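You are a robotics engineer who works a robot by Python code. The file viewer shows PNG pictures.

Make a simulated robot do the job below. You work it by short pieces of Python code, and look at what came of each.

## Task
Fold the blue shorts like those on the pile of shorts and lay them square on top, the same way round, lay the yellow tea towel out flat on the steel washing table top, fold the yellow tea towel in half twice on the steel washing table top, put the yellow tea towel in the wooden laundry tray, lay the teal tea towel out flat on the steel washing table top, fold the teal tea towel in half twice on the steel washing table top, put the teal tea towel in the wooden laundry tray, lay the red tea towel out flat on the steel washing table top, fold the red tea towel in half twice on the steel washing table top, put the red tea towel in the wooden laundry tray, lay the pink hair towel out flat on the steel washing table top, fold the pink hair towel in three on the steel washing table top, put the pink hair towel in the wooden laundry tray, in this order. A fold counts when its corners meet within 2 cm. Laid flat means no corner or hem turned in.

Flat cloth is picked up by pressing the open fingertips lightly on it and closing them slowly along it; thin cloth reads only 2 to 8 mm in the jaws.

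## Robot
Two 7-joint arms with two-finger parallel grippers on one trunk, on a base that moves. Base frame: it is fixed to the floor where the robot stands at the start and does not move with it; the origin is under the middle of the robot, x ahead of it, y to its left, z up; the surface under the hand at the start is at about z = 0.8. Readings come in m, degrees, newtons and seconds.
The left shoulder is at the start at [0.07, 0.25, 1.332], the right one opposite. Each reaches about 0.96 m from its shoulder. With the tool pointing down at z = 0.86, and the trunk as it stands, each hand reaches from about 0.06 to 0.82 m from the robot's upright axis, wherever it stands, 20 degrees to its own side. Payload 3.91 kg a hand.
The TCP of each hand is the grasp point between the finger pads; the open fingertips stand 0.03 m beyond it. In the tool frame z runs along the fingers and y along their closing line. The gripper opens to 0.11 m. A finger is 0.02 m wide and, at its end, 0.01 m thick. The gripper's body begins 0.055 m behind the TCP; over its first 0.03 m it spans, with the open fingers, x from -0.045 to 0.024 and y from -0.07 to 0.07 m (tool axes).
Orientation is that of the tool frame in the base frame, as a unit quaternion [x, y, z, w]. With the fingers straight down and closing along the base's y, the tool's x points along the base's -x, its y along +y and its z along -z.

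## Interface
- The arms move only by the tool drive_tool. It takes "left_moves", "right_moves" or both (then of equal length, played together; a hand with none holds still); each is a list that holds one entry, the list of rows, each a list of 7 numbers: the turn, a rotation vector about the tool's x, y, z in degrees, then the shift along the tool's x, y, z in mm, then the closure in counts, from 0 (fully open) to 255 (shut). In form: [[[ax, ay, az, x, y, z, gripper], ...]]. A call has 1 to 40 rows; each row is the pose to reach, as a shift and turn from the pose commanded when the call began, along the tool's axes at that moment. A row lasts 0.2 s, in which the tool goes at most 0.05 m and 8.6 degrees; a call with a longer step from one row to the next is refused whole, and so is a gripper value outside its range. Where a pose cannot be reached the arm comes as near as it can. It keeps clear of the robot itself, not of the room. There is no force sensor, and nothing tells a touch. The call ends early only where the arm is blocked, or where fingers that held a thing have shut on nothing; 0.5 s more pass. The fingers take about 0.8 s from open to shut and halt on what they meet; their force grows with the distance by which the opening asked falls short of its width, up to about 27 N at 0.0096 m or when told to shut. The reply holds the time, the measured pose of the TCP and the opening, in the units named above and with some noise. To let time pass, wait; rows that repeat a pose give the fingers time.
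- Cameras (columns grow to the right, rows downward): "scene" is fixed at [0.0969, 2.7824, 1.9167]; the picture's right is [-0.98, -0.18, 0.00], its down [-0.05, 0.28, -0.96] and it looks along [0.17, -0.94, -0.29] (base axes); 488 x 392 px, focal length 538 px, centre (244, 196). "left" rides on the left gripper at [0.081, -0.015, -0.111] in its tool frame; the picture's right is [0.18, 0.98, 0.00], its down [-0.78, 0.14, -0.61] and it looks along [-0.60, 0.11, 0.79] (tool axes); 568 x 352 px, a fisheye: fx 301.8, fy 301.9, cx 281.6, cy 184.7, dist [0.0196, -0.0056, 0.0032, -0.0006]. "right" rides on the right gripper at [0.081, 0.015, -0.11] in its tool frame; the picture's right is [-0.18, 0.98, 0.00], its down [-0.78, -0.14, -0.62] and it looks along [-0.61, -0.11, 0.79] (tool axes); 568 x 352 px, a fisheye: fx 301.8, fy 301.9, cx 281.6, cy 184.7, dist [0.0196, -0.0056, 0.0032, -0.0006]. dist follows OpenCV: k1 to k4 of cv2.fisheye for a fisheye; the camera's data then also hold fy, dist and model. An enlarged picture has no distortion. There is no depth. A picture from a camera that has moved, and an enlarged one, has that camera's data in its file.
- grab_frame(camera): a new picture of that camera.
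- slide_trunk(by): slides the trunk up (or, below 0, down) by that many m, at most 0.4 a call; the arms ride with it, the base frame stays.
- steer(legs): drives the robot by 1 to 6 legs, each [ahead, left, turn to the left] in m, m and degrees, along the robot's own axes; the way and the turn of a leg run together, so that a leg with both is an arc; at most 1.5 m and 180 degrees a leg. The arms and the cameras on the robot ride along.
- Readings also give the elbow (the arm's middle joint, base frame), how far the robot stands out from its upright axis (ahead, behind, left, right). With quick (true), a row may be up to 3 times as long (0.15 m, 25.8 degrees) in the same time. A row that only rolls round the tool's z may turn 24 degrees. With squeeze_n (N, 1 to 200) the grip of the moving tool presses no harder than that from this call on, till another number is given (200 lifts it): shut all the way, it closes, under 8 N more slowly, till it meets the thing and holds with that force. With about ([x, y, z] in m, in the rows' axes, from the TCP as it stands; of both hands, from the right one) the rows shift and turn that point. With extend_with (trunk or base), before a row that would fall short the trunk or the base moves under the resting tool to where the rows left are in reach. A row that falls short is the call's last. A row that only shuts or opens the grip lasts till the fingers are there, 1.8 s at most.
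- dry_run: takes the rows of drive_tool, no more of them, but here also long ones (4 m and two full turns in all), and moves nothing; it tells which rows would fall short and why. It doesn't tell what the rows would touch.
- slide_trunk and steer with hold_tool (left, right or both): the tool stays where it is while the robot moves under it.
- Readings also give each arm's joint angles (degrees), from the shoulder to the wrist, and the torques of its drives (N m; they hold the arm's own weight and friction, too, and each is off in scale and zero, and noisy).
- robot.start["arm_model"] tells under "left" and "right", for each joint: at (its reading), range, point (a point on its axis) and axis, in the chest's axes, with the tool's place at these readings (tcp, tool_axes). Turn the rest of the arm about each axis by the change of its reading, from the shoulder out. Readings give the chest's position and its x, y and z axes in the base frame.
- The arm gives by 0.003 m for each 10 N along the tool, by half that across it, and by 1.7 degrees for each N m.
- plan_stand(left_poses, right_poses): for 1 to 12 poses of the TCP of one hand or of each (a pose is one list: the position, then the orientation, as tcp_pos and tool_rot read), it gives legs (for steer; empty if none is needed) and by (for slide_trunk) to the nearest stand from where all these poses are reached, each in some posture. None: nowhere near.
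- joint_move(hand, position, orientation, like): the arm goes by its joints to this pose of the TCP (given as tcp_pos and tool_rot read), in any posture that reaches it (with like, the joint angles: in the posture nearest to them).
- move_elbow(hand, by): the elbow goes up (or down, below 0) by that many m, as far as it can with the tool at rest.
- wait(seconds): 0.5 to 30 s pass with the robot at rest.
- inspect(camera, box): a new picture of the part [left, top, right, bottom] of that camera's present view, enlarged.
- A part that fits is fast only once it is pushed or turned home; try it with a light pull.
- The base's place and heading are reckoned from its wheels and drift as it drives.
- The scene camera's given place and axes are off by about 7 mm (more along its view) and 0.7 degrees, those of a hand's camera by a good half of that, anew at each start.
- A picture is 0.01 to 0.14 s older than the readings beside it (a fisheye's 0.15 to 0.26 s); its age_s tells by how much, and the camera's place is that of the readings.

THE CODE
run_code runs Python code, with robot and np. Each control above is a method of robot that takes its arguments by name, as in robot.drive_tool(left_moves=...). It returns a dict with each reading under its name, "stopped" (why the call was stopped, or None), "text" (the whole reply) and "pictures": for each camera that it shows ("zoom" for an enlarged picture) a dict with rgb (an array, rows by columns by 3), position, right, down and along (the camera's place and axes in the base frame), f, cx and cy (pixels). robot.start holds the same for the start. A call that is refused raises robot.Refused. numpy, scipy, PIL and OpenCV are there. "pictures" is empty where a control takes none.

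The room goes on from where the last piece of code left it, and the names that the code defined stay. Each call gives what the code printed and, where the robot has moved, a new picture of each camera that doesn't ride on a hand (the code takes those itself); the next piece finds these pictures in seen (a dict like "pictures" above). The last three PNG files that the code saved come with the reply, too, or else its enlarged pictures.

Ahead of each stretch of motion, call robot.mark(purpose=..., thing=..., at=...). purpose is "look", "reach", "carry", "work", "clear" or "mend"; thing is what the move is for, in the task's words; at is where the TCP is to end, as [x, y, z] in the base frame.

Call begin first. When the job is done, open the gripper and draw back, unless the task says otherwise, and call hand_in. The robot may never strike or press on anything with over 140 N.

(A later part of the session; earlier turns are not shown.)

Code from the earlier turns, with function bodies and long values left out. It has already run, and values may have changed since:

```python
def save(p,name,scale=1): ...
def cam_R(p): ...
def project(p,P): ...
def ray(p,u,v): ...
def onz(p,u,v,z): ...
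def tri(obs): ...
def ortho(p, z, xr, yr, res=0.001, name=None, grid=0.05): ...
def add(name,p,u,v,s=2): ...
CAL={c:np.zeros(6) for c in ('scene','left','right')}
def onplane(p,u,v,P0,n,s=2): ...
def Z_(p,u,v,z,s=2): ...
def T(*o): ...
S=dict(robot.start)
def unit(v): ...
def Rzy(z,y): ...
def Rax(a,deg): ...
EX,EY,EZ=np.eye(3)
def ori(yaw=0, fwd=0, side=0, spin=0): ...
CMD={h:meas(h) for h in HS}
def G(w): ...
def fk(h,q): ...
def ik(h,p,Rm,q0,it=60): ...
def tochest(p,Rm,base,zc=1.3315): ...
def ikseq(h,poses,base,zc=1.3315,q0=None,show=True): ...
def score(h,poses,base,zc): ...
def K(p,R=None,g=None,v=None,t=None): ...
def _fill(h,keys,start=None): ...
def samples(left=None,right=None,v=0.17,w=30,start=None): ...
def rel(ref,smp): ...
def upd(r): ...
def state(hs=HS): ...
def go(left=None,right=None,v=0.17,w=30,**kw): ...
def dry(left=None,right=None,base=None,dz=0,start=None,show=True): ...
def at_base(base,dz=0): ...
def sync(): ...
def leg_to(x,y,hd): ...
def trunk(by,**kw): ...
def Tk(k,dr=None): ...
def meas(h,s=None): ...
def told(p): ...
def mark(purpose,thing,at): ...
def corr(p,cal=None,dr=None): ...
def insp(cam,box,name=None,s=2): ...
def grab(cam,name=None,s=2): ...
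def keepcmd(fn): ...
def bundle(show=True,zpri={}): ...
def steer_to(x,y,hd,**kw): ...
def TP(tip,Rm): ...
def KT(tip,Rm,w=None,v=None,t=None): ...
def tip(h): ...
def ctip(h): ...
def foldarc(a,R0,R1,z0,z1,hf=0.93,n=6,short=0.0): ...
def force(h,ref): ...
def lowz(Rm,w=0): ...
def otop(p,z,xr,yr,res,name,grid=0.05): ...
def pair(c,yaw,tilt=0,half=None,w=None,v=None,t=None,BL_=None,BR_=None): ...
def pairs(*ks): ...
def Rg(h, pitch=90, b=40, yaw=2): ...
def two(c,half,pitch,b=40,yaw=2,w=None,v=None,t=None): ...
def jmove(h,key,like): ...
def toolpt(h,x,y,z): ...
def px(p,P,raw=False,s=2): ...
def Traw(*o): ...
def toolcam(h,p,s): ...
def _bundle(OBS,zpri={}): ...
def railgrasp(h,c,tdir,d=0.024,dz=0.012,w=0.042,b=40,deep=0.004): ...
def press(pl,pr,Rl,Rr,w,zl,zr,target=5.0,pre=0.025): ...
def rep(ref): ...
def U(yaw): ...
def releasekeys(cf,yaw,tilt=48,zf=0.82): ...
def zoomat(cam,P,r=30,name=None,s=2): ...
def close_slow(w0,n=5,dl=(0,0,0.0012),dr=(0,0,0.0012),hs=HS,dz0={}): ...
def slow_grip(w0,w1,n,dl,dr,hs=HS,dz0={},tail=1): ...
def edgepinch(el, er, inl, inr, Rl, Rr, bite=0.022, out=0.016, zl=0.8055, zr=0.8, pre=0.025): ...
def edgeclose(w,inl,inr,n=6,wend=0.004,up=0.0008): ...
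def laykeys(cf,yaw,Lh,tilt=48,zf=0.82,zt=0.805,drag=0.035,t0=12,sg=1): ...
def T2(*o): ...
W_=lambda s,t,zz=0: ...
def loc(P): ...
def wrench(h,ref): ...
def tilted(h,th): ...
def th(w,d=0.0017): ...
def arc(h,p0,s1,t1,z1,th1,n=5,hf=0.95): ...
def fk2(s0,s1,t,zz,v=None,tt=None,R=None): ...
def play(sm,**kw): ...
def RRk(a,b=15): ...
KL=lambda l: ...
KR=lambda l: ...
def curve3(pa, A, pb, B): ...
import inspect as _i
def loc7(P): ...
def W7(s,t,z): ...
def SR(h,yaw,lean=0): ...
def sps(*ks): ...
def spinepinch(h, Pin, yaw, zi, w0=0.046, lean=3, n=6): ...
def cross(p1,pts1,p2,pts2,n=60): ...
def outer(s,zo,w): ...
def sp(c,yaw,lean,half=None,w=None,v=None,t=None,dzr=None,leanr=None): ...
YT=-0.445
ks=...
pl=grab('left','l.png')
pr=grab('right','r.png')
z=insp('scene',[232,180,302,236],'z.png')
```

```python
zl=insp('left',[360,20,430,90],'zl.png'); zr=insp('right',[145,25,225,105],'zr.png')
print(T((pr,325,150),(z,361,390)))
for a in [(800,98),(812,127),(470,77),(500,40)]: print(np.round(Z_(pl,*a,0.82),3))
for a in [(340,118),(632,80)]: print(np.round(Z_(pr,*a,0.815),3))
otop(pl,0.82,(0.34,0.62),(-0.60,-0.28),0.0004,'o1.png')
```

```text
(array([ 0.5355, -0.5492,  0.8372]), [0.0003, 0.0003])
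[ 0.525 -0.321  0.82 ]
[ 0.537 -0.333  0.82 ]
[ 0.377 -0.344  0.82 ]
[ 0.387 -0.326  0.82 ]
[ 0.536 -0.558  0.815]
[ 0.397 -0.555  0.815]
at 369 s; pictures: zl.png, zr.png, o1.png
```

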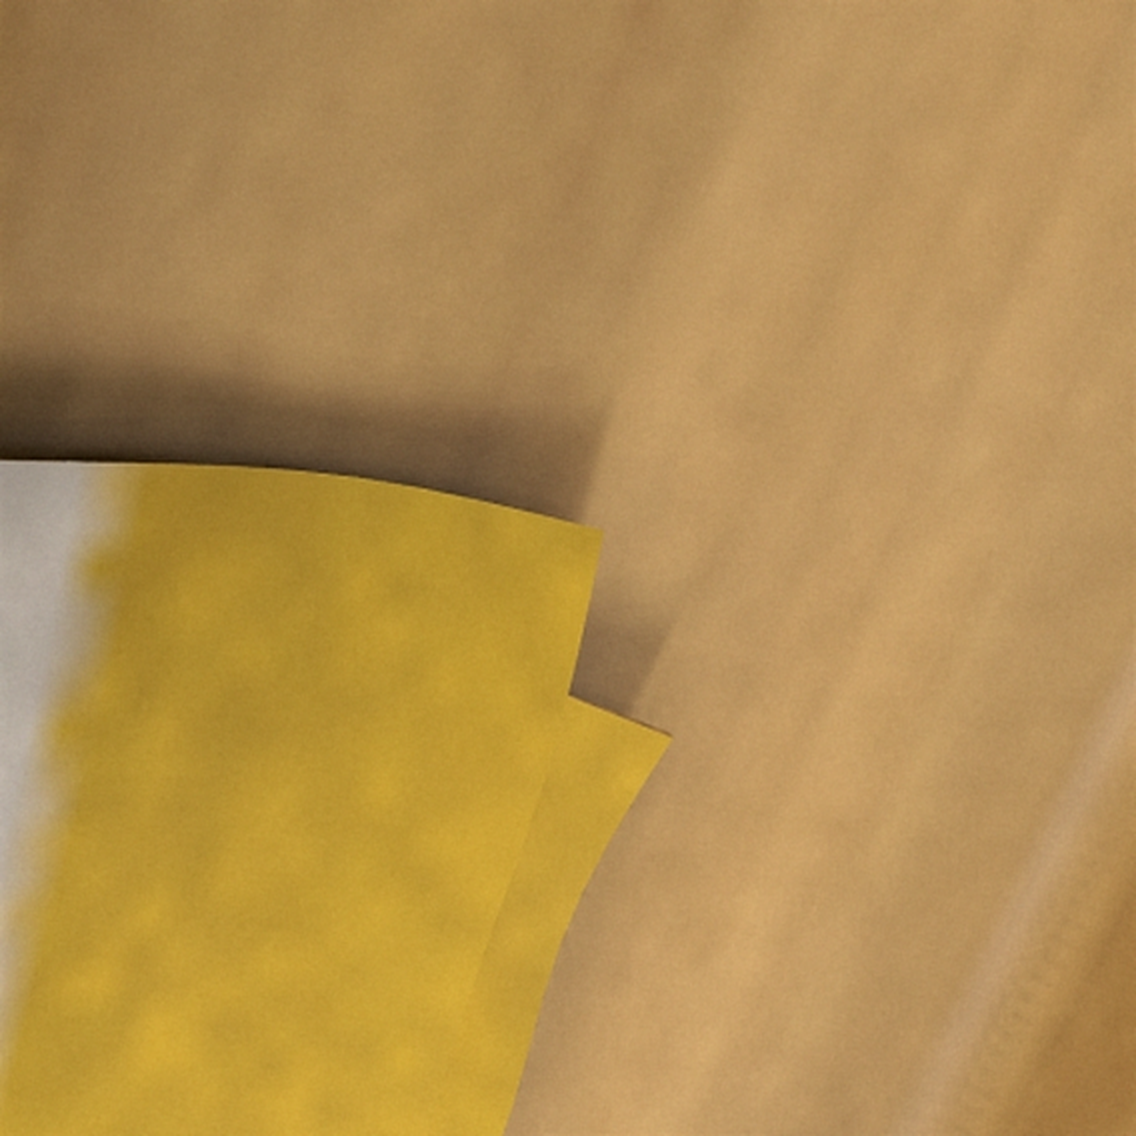

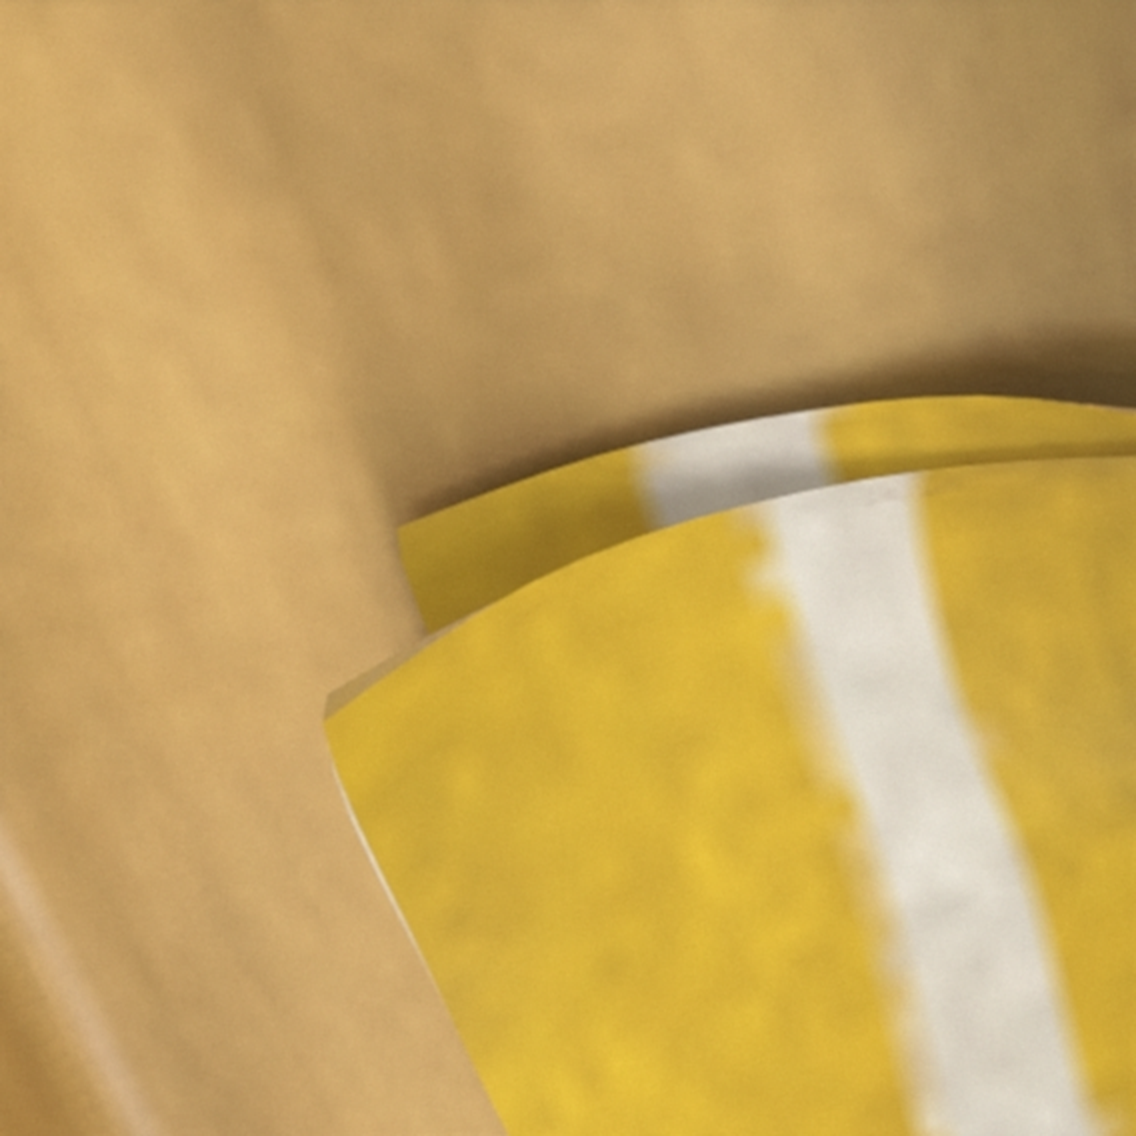

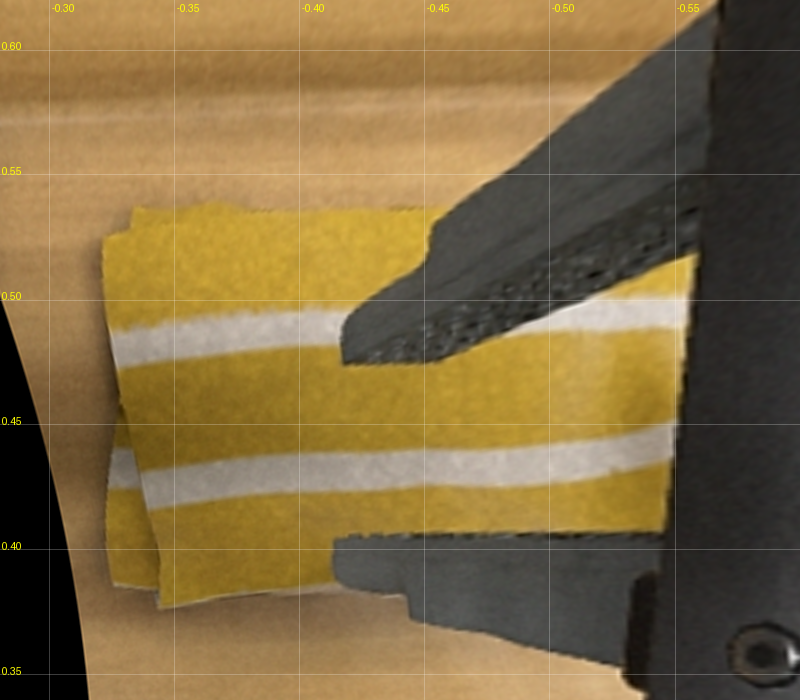

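```python
z=insp('scene',[135,160,215,290],'z.png')
print(np.round(Rg('left',84),2)); print(np.round(Rg('right',84),2))
tR=np.array([0.796,0.236,0.985]); tL=np.array([0.791,0.521,1.0])
gl=railgrasp('left',tL,[-0.12,-1,0]); gr=railgrasp('right',tR,[-0.12,1,0])
print(gl)
print(two([0.73,0.378,1.015],0.121,78,44))
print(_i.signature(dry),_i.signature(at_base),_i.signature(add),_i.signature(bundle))
print(CAL if 'CAL' in globals() else None)
```

```text
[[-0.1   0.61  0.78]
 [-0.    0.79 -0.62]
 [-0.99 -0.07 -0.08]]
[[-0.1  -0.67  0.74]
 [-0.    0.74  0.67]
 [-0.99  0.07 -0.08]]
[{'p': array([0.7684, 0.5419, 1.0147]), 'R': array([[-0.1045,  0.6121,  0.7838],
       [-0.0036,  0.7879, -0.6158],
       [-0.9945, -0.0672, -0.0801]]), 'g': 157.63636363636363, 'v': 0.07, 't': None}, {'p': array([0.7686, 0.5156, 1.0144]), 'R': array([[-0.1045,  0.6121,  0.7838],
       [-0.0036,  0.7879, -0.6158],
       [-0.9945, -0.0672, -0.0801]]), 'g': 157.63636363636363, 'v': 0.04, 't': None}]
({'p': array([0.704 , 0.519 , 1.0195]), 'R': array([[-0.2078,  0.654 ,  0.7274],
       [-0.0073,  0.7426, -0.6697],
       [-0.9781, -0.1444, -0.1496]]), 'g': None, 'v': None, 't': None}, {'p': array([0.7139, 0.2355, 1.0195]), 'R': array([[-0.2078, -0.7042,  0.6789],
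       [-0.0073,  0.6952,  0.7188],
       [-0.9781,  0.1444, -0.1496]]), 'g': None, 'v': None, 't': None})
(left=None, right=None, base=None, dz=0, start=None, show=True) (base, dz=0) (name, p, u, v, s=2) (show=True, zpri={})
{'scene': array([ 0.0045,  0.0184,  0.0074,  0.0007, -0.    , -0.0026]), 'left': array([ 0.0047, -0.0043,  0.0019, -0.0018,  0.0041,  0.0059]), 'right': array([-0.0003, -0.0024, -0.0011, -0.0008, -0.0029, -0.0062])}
at 369 s; pictures: z.png
```

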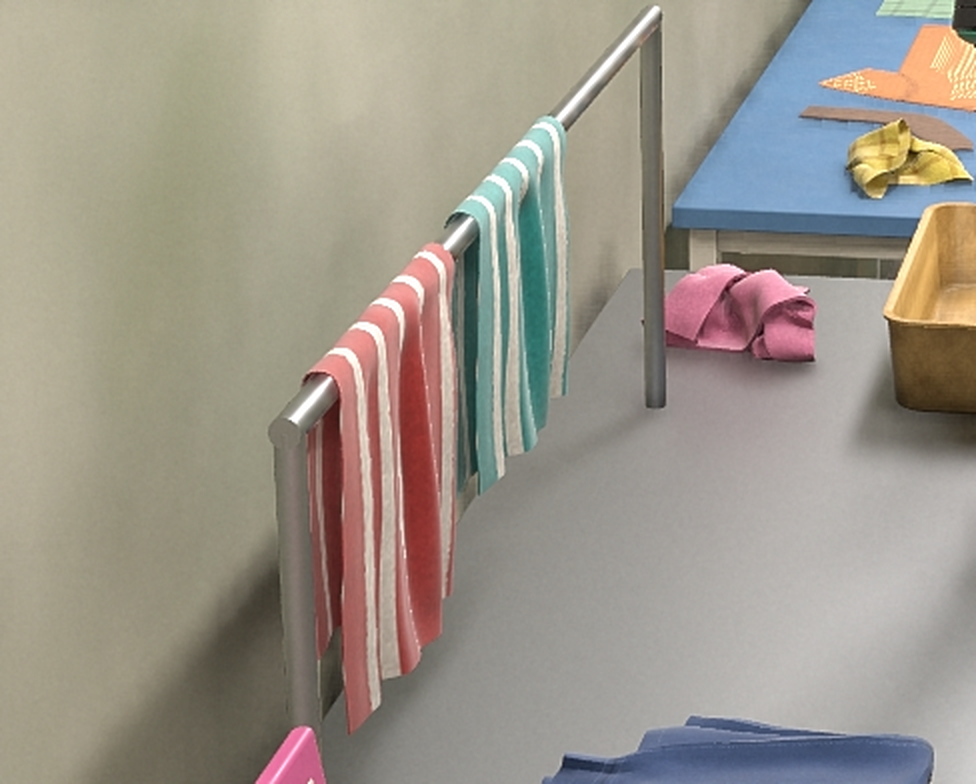

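```python
yb=-0.286
k1=two([0.52,yb-0.08,1.04],0.13,45,30,w=0.042); k2=two([0.64,yb+0.015,1.045],0.19,84,40,w=0.042)
r=dry(*sps(k1,k2)); print(r['text'][:500])
b=(-0.025,0.36,1.7); YC=0.378
seq=[k for k in [two([0.66,YC,1.03],0.2,84,40),two([0.79,YC,1.0],0.121,84,40),two([0.73,YC,1.015],0.121,78,44),two([0.61,YC,1.15],0.121,55,48),two([0.50,YC,1.33],0.121,35,50),two([0.41,YC,1.40],0.121,25,50)]]
YL=0.33
seq2=[two([0.60,YL,1.34],0.121,28,50),two([0.725,YL,1.255],0.121,30,50),two([0.705,YL,1.215],0.121,30,50),two([0.63,YL,1.16],0.121,27,50),two([0.48,YL,1.02],0.121,15,48),two([0.33,YL,0.87],0.121,4,46),two([0.272,YL,0.822],0.121,0,45)]
for dz in (0,0.08):
    try:
        r=dry(*sps(*seq),base=b,dz=dz,start=at_base(b,dz)); print(dz,r['text'][:400])
    except Exception as ex: print(ex)
```

```text
22 rows: every row is in reach
every row is in reach
38 rows: every row is in reach
0 every row is in reach
38 rows: every row is in reach
0.08 every row is in reach
at 369 s; pictures: scene
```

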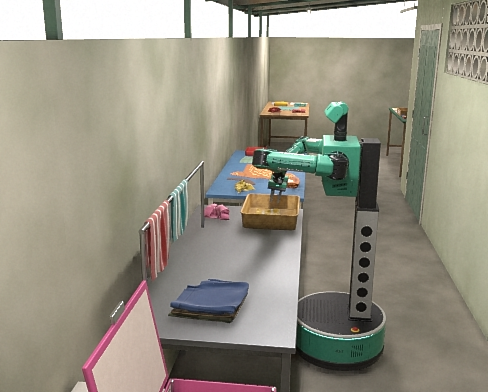

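```python
mark('reach','teal tea towel',[0.63,0.58,1.05])
r=go(*sps(k1,k2),v=0.2,w=40)
r=steer_to(-0.025,0.36,1.7); state()
pl=grab('left','l.png'); pr=grab('right','r.png')
```

```text
left p [0.6054 0.5729 1.0469] dev mm [0. 0. 0.] rot 0.0 w 0.0402 q [ 45.  59. -64. 112. -25.  -8.  95.] elb [0.2  0.94 1.1 ]
right p [0.6183 0.1555 1.0483] dev mm [0. 0. 0.] rot 0.0 w 0.0406 q [ 37.  59. -54. 111.   6.  -5.  62.] elb [ 0.22 -0.23  1.08]
t 377.6 chest [-0.0087, 0.3507, 1.2521] base [-0.0135, 0.3485, 1.3]
at 378 s; pictures: scene, l.png, r.png
```

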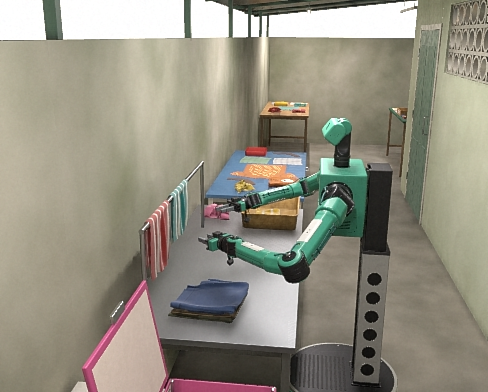

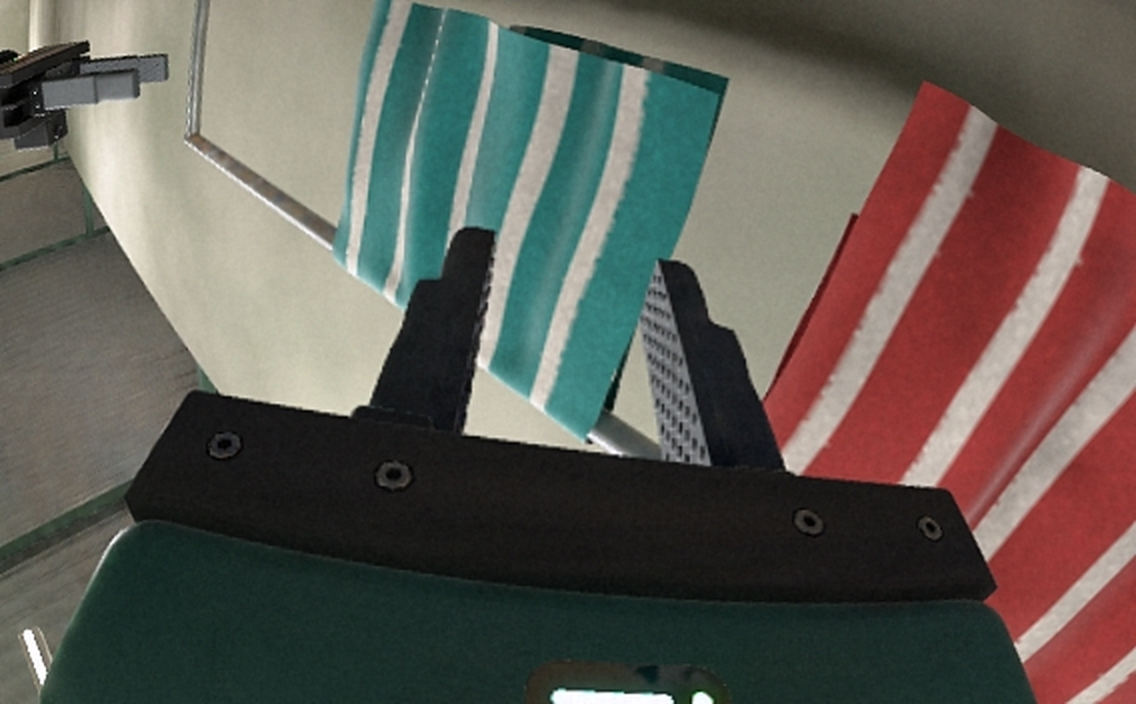

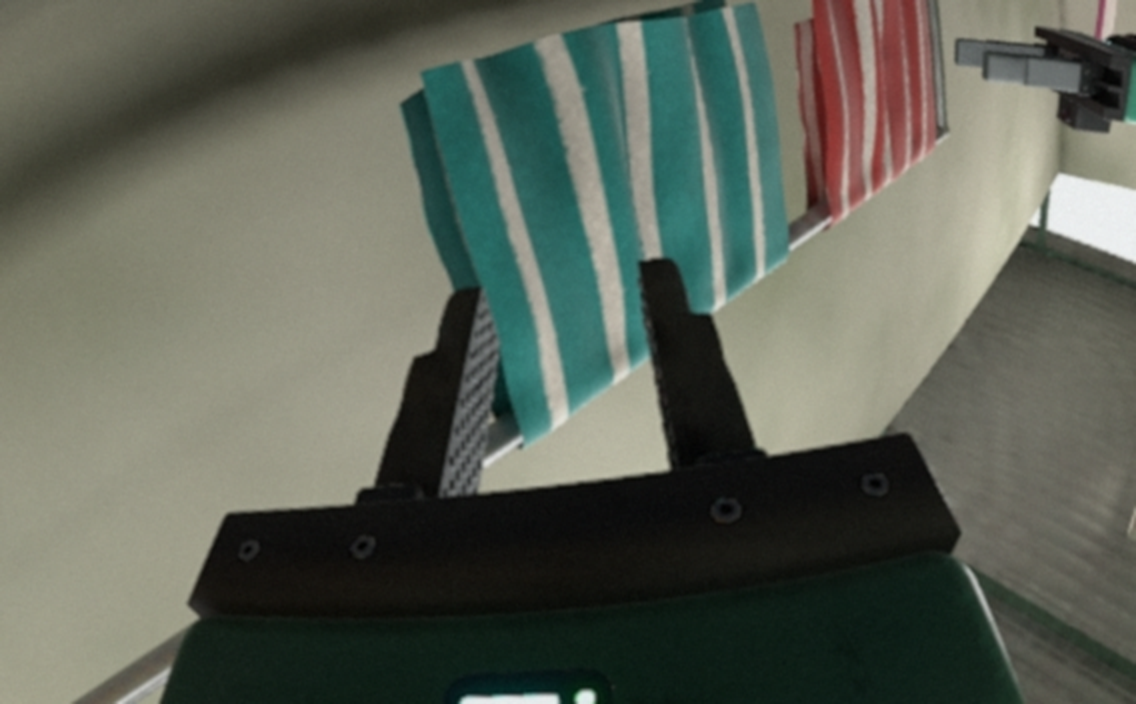

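```python
print('FL',T((pl,720,93),(pr,753,3)))
print('FL ray',onplane(pl,720,93,[0.791,0,0],EX),'BL',onplane(pl,728,78,[0.81,0,0],EX))
print('FR ray',onplane(pr,422,71,[0.796,0,0],EX),'BR',onplane(pr,401,103,[0.816,0,0],EX))
print('redFR',onplane(pl,925,81,[0.788,0,0],EX))
PL0,PR0=pl,pr
zs=insp('scene',[168,205,188,250],'zs.png')
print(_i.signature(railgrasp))
```

```text
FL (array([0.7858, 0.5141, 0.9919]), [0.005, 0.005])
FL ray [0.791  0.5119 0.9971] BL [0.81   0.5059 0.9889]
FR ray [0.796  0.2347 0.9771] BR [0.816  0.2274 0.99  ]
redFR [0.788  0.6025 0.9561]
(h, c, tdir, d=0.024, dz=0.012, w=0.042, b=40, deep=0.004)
at 378 s; pictures: zs.png
```

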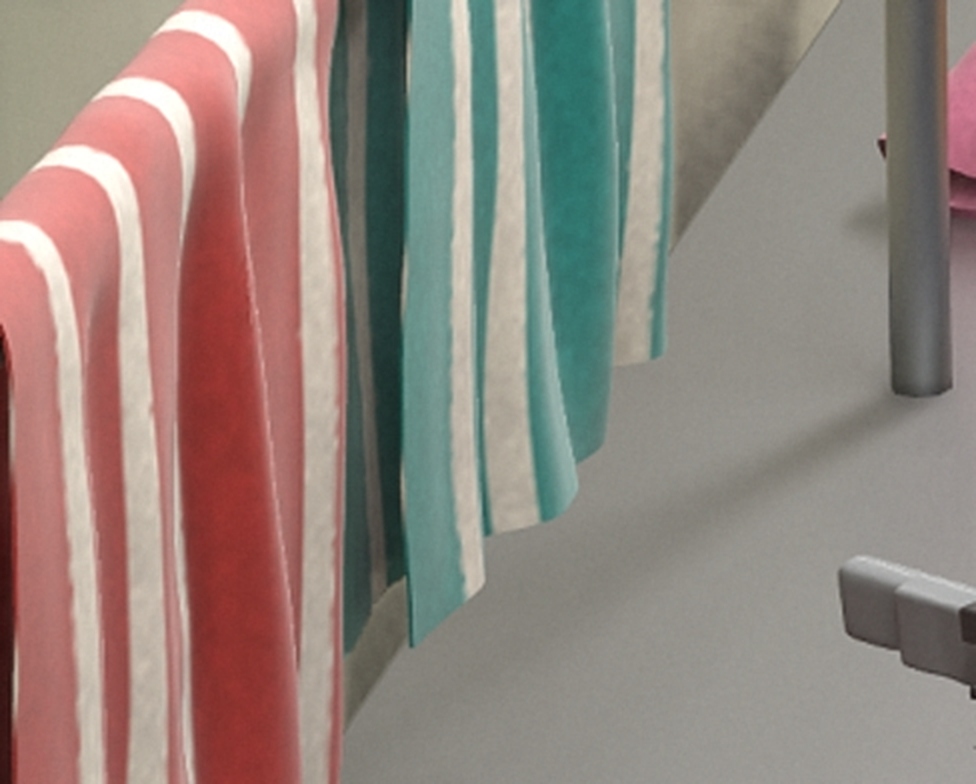

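```python
tL=np.array([0.789,0.514,0.996]); tR=np.array([0.796,0.235,0.978])
gl=railgrasp('left',tL,[-0.12,-1,0]); gr=railgrasp('right',tR,[-0.12,1,0])
def back(k,d): return K(k['p']-k['R'][:,2]*d,k['R'],k['g'])
mark('reach','teal tea towel',back(gl[0],0.05)['p'])
r=go([back(gl[0],0.05)],[back(gr[0],0.05)],v=0.15); state()
pl=grab('left','l.png'); pr=grab('right','r.png'); zs=insp('scene',[163,205,203,250],'zs.png')
```

```text
left p [0.7266 0.5653 1.015 ] dev mm [-0.5 -0.5  0.3] rot 0.1 w 0.0402 q [ 51.  44. -64.  87. -24.   3.  91.] elb [0.28 0.88 1.07]
right p [0.7379 0.1778 0.9967] dev mm [ 0. -1. -0.] rot 0.1 w 0.0406 q [ 50.  45. -66.  85.   7.   5.  60.] elb [ 0.3  -0.16  1.07]
t 379.1 chest [-0.0081, 0.3502, 1.252] base [-0.0135, 0.3484, 1.2]
at 379 s; pictures: scene, l.png, r.png, zs.png
```

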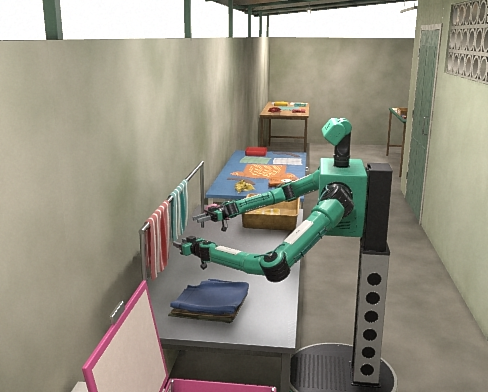

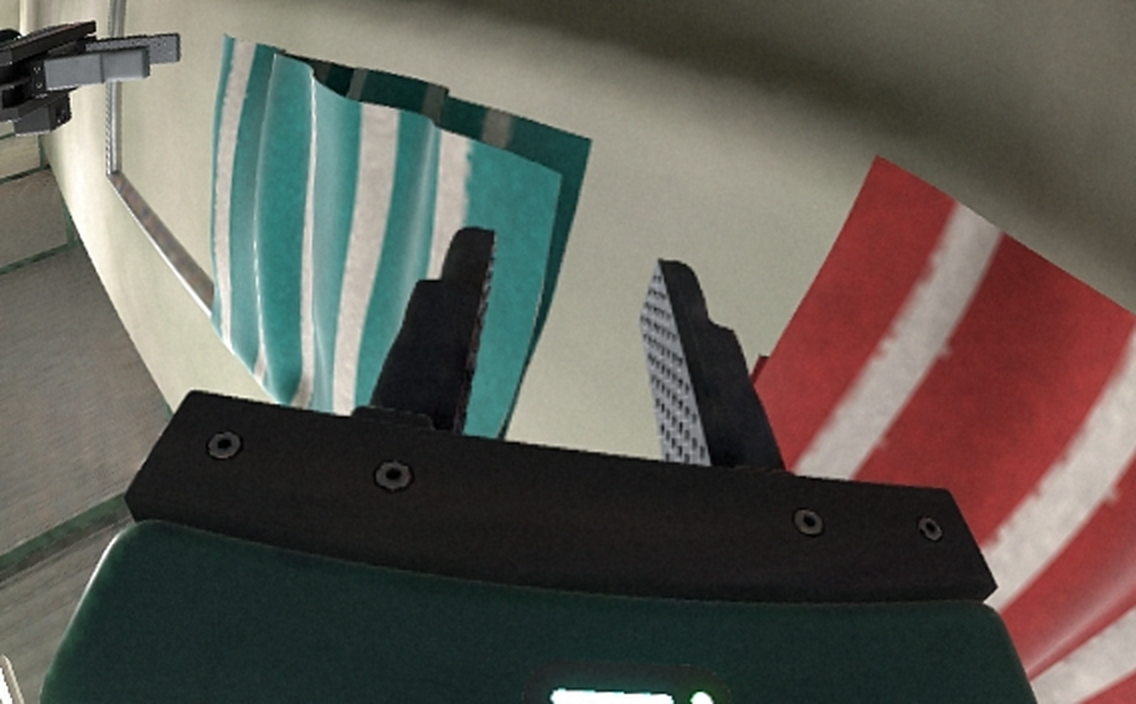

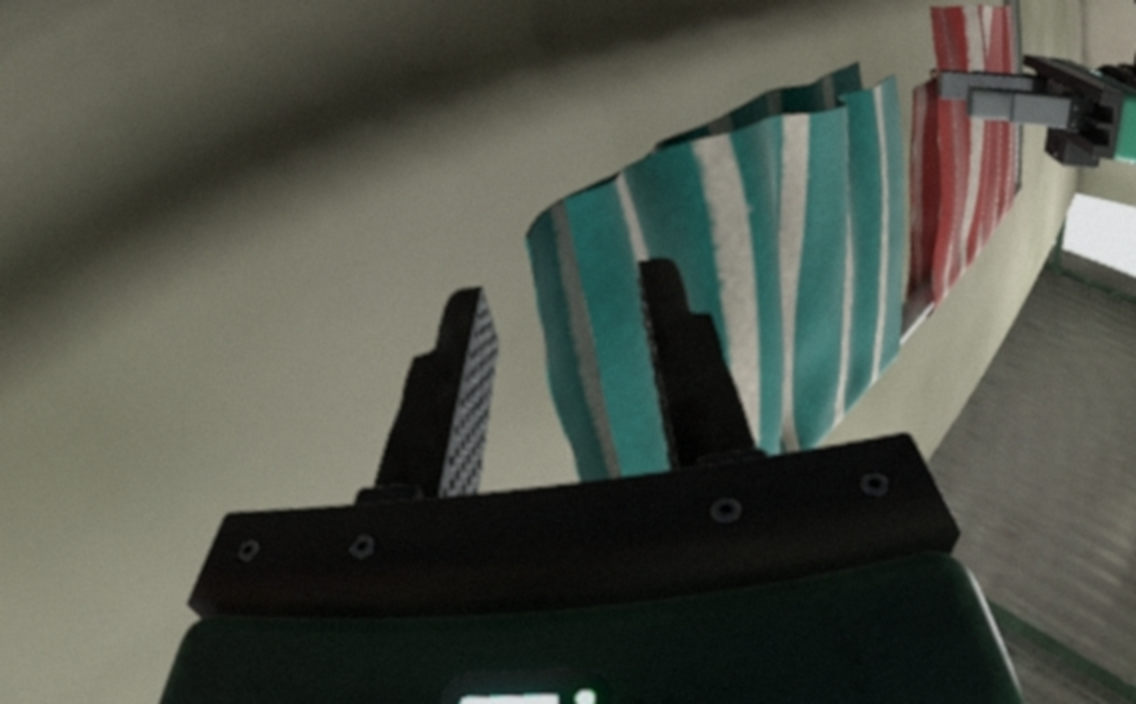

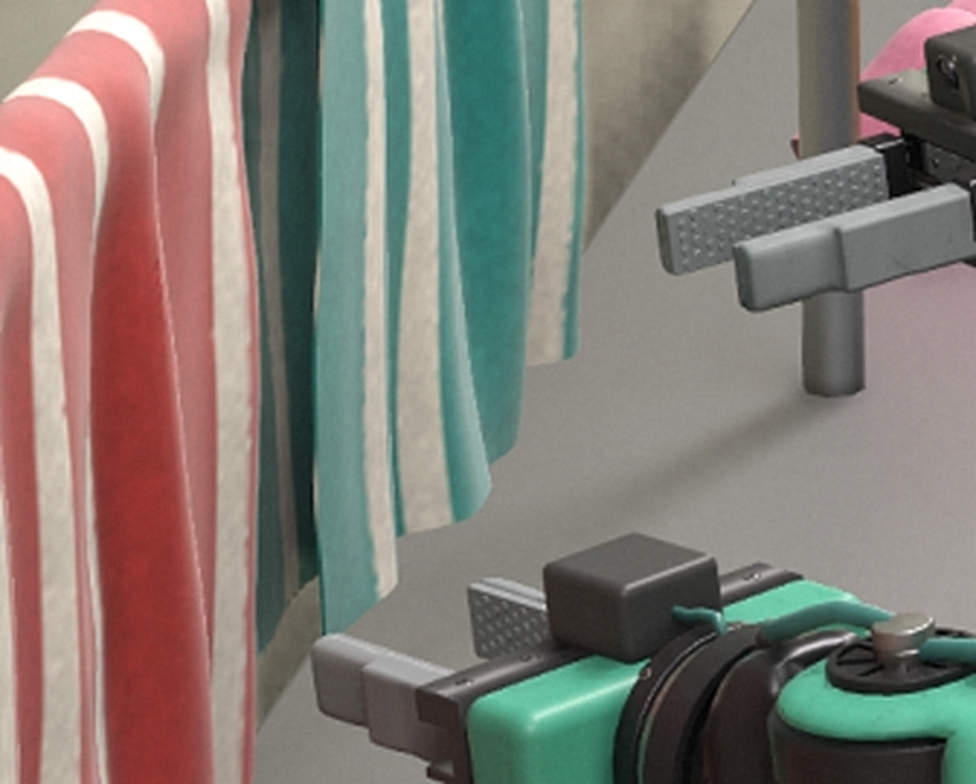

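```python
zr=insp('right',[245,65,335,155],'zr.png'); zl=insp('left',[70,0,160,70],'zl.png')
print('FL',T((pl,560,175),(pr,895,76)),T((pl,560,175),(PL0,720,93)))
print('BL',T((pl,591,140),(pr,858,63)),T((pl,591,140),(PL0,728,78)))
print('FR',T((pl,225,35),(pr,563,198)),T((pr,563,198),(PR0,422,71)))
print('BR',T((pr,527,237),(PR0,401,103)))
```

```text
FL (array([0.7838, 0.5136, 0.994 ]), [0.0062, 0.0062]) (array([0.7713, 0.5201, 0.9964]), [0.0004, 0.0004])
BL (array([0.8075, 0.5062, 0.9848]), [0.006, 0.006]) (array([0.7982, 0.5108, 0.9888]), [0.0002, 0.0002])
FR (array([0.7922, 0.2309, 0.9844]), [0.0072, 0.0072]) (array([0.7959, 0.2336, 0.9777]), [0.0012, 0.0012])
BR (array([0.8094, 0.2235, 0.9899]), [0.001, 0.001])
at 379 s; pictures: zr.png, zl.png
```

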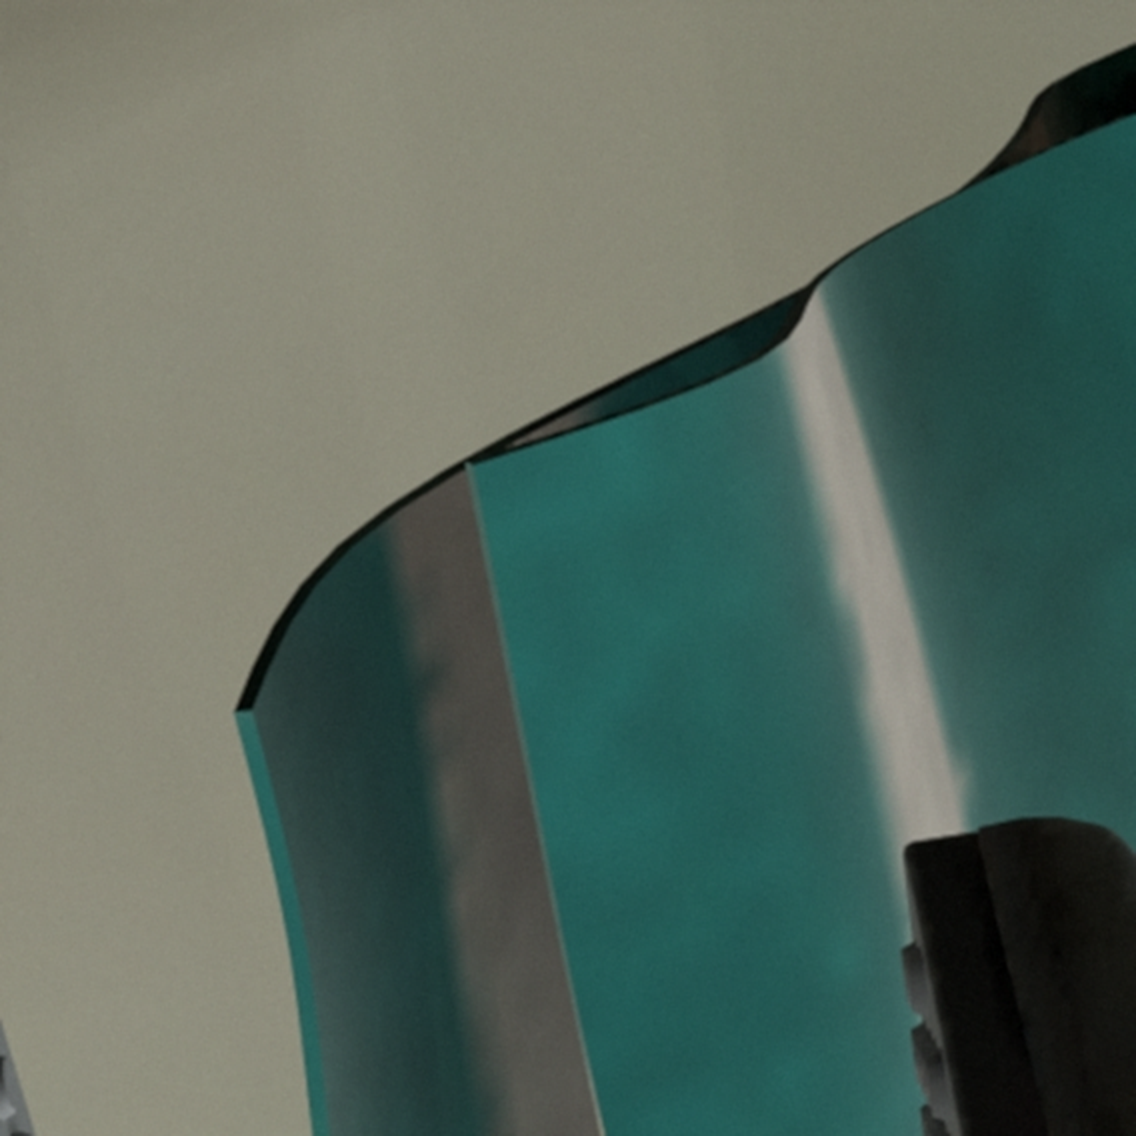

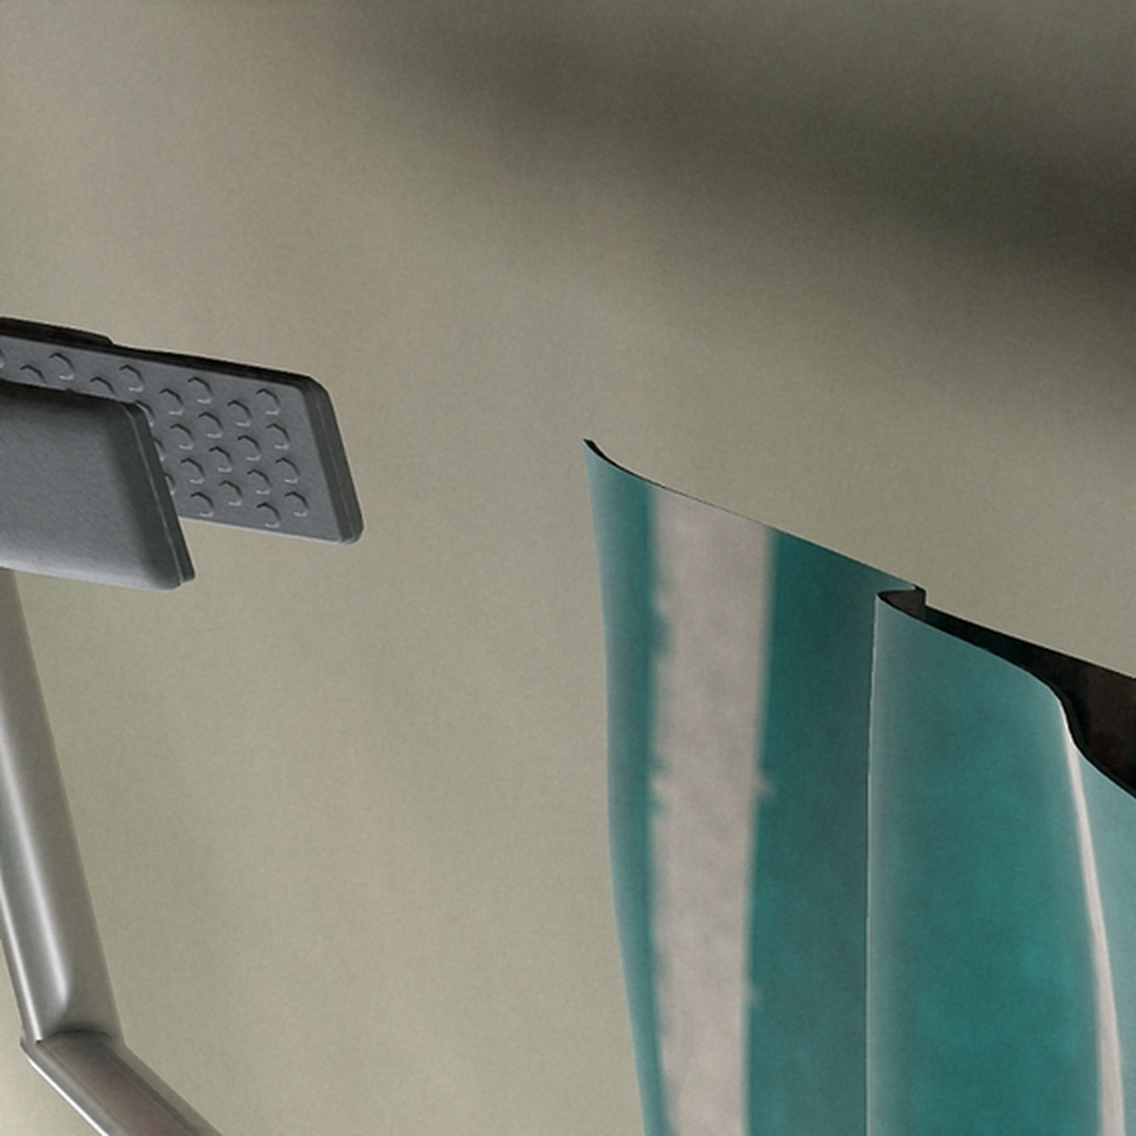

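```python
tL=onplane(pl,560,175,[0.782,0,0],EX); tR=onplane(zr,468,463,[0.793,0,0],EX); bR=onplane(zr,243,712,[0.809,0,0],EX); print(tL,tR,bR)
gl=railgrasp('left',tL,[-0.12,-1,0],deep=0.002,w=0.04)
Rr=Rg('right',84); zc=tR[2]+0.012
d=np.array([tR[0]-0.793,tR[1]-0.232,0])
gr=[KT(np.array([0.7836,0.2428,zc])+d-Rr[:,2]*0.012,Rr,w=0.04,v=0.07),KT(np.array([0.7896,0.2483,zc])+d,Rr,v=0.04),KT(np.array([0.791,0.258,zc])+d,Rr,v=0.04)]
gl=[gl[0],K((gl[0]['p']+gl[1]['p'])/2,gl[0]['R'],gl[0]['g'],v=0.04),gl[1]]
mark('reach','teal tea towel',gl[-1]['p'])
r=go(gl,gr); state()
pl=grab('left'); pr=grab('right')
a=np.hstack([pl['rgb'],pr['rgb']]); from PIL import Image; Image.fromarray(a).resize((a.shape[1]*3//2,a.shape[0]*3//2)).save('lr.png')
zl=insp('left',[50,0,150,80],'zl.png'); zr=insp('right',[420,0,530,90],'zr.png')
```

```text
[0.782  0.5132 1.    ] [0.793  0.2306 0.9776] [0.809  0.2218 0.9908]
left p [0.7572 0.5084 1.0147] dev mm [-0.5  0.5  0.3] rot 0.1 w 0.0402 q [ 56.  37. -68.  81. -23.  -0.  90.] elb [0.32 0.84 1.07]
right p [0.7692 0.2359 0.9914] dev mm [ 0.4 -0.7 -0.6] rot 0.1 w 0.0406 q [ 53.  37. -67.  78.   7.   3.  59.] elb [ 0.34 -0.12  1.06]
t 381.8 chest [-0.0071, 0.3503, 1.252] base [-0.0135, 0.3484, 1.2]
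at 382 s; pictures: scene, lr.png, zl.png, zr.png
```

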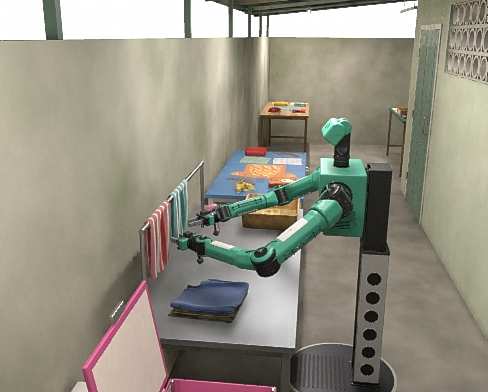

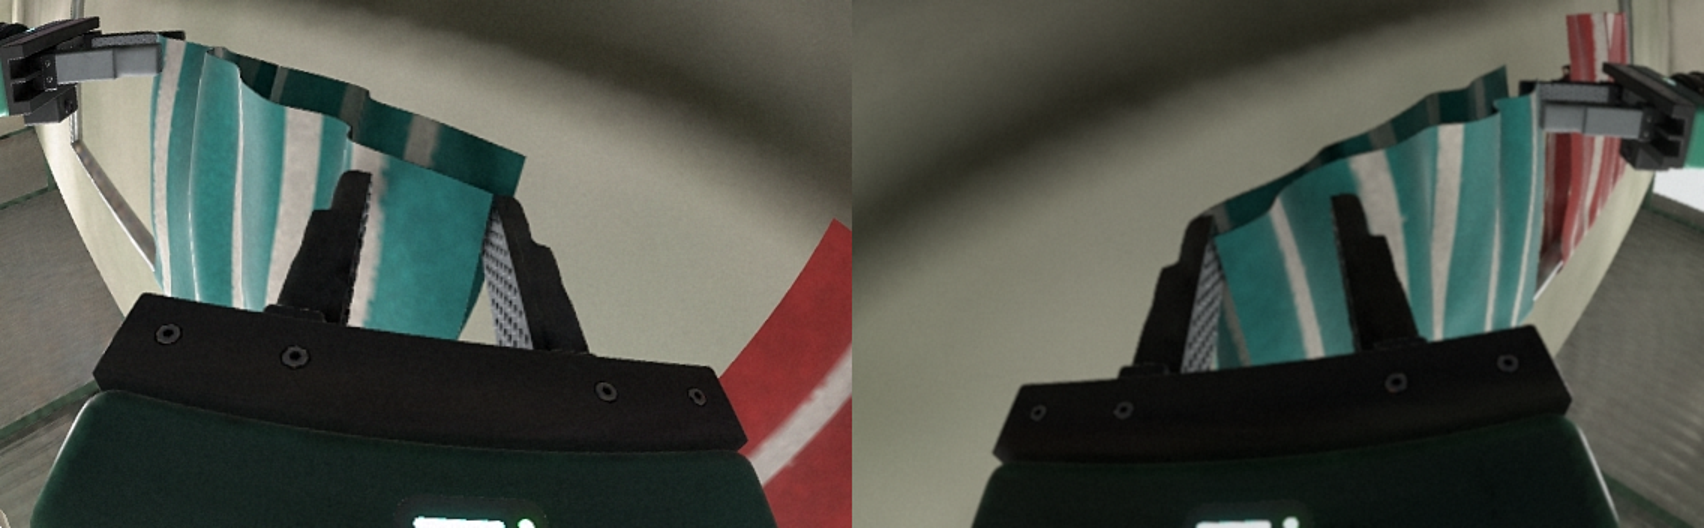

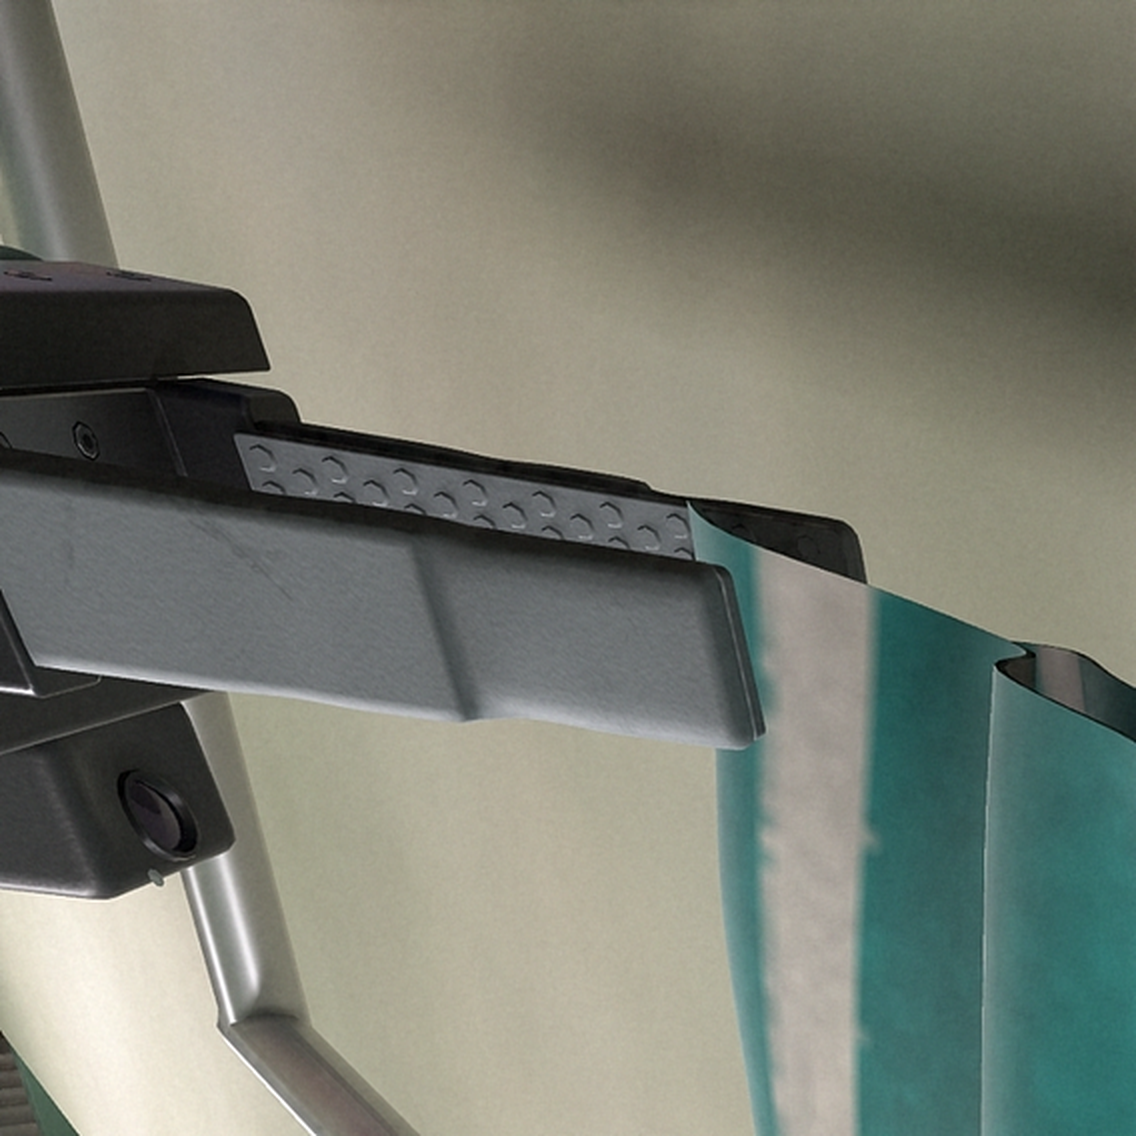

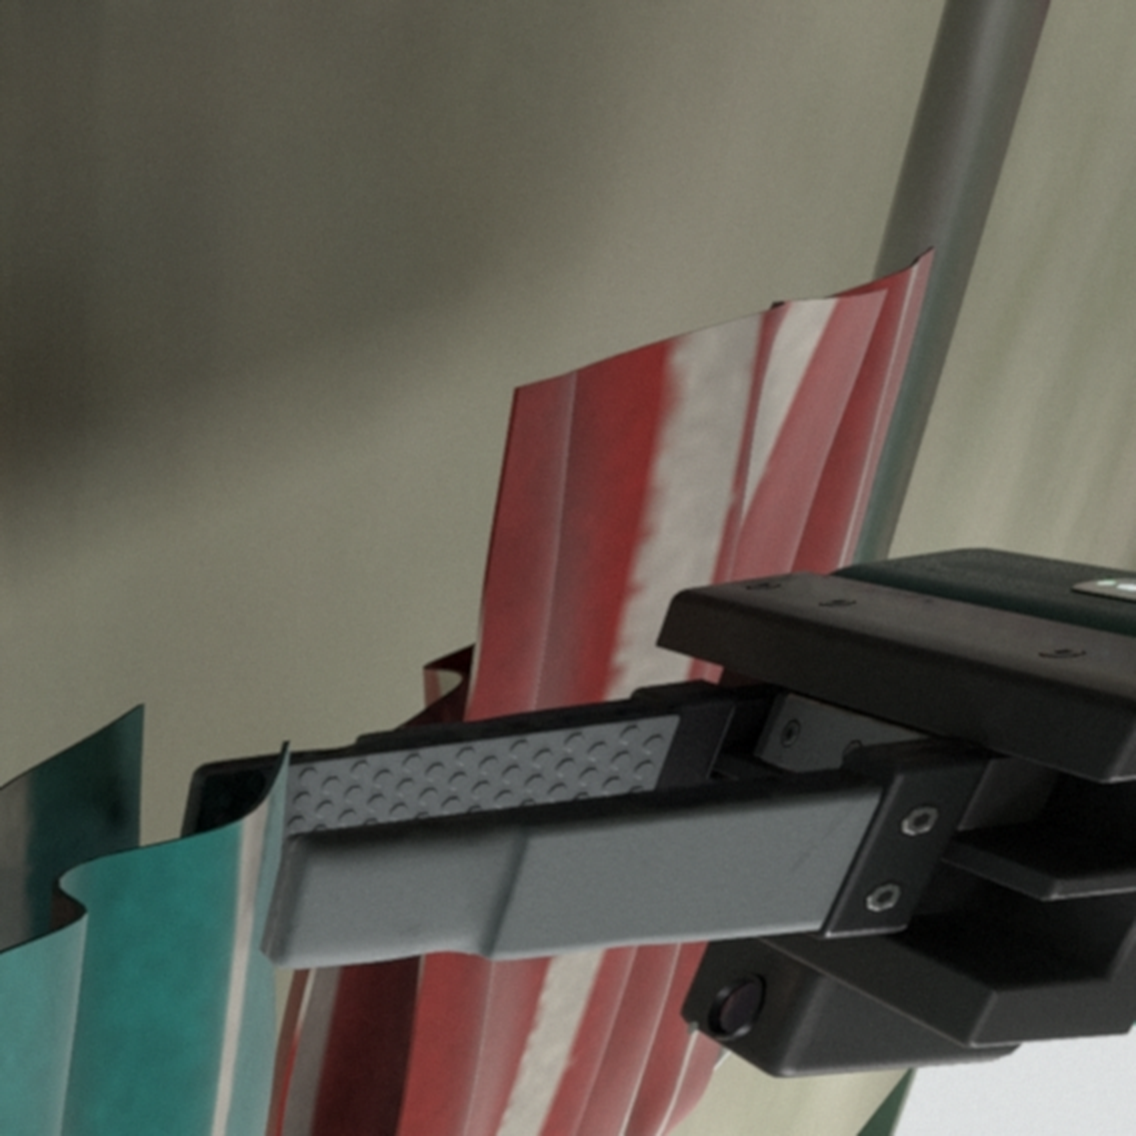

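```python
L=[K(CMD['left'][0]+[0.001,0,0],CMD['left'][1],G(w),t=0.2) for w in (0.03,0.02,0.01)]+[K(CMD['left'][0],CMD['left'][1],255,t=0.4)]
R_=[K(CMD['right'][0]+[0.001,0,0],CMD['right'][1],G(w),t=0.2) for w in (0.03,0.02,0.01)]+[K(CMD['right'][0],CMD['right'][1],255,t=0.4)]
r=go(L,R_); state()
YC=0.373
if min(S['left']['w'] if isinstance(S.get('left'),dict) and 'w' in S['left'] else 0.001,0.001)>0: pass
zl=insp('left',[50,0,150,80],'zl.png'); zr=insp('right',[420,0,530,90],'zr.png')
```

```text
left p [0.7581 0.5086 1.0144] dev mm [0.4 0.7 0. ] rot 0.3 w 0.002 q [ 55.  37. -68.  81. -23.   0.  90.] elb [0.32 0.83 1.07]
right p [0.7693 0.2365 0.9915] dev mm [ 0.5 -0.1 -0.5] rot 0.3 w 0.002 q [ 54.  37. -67.  78.   7.   3.  59.] elb [ 0.34 -0.11  1.06]
t 388.5 chest [-0.007, 0.3504, 1.252] base [-0.0135, 0.3484, 1.2]
at 389 s; pictures: scene, zl.png, zr.png
```

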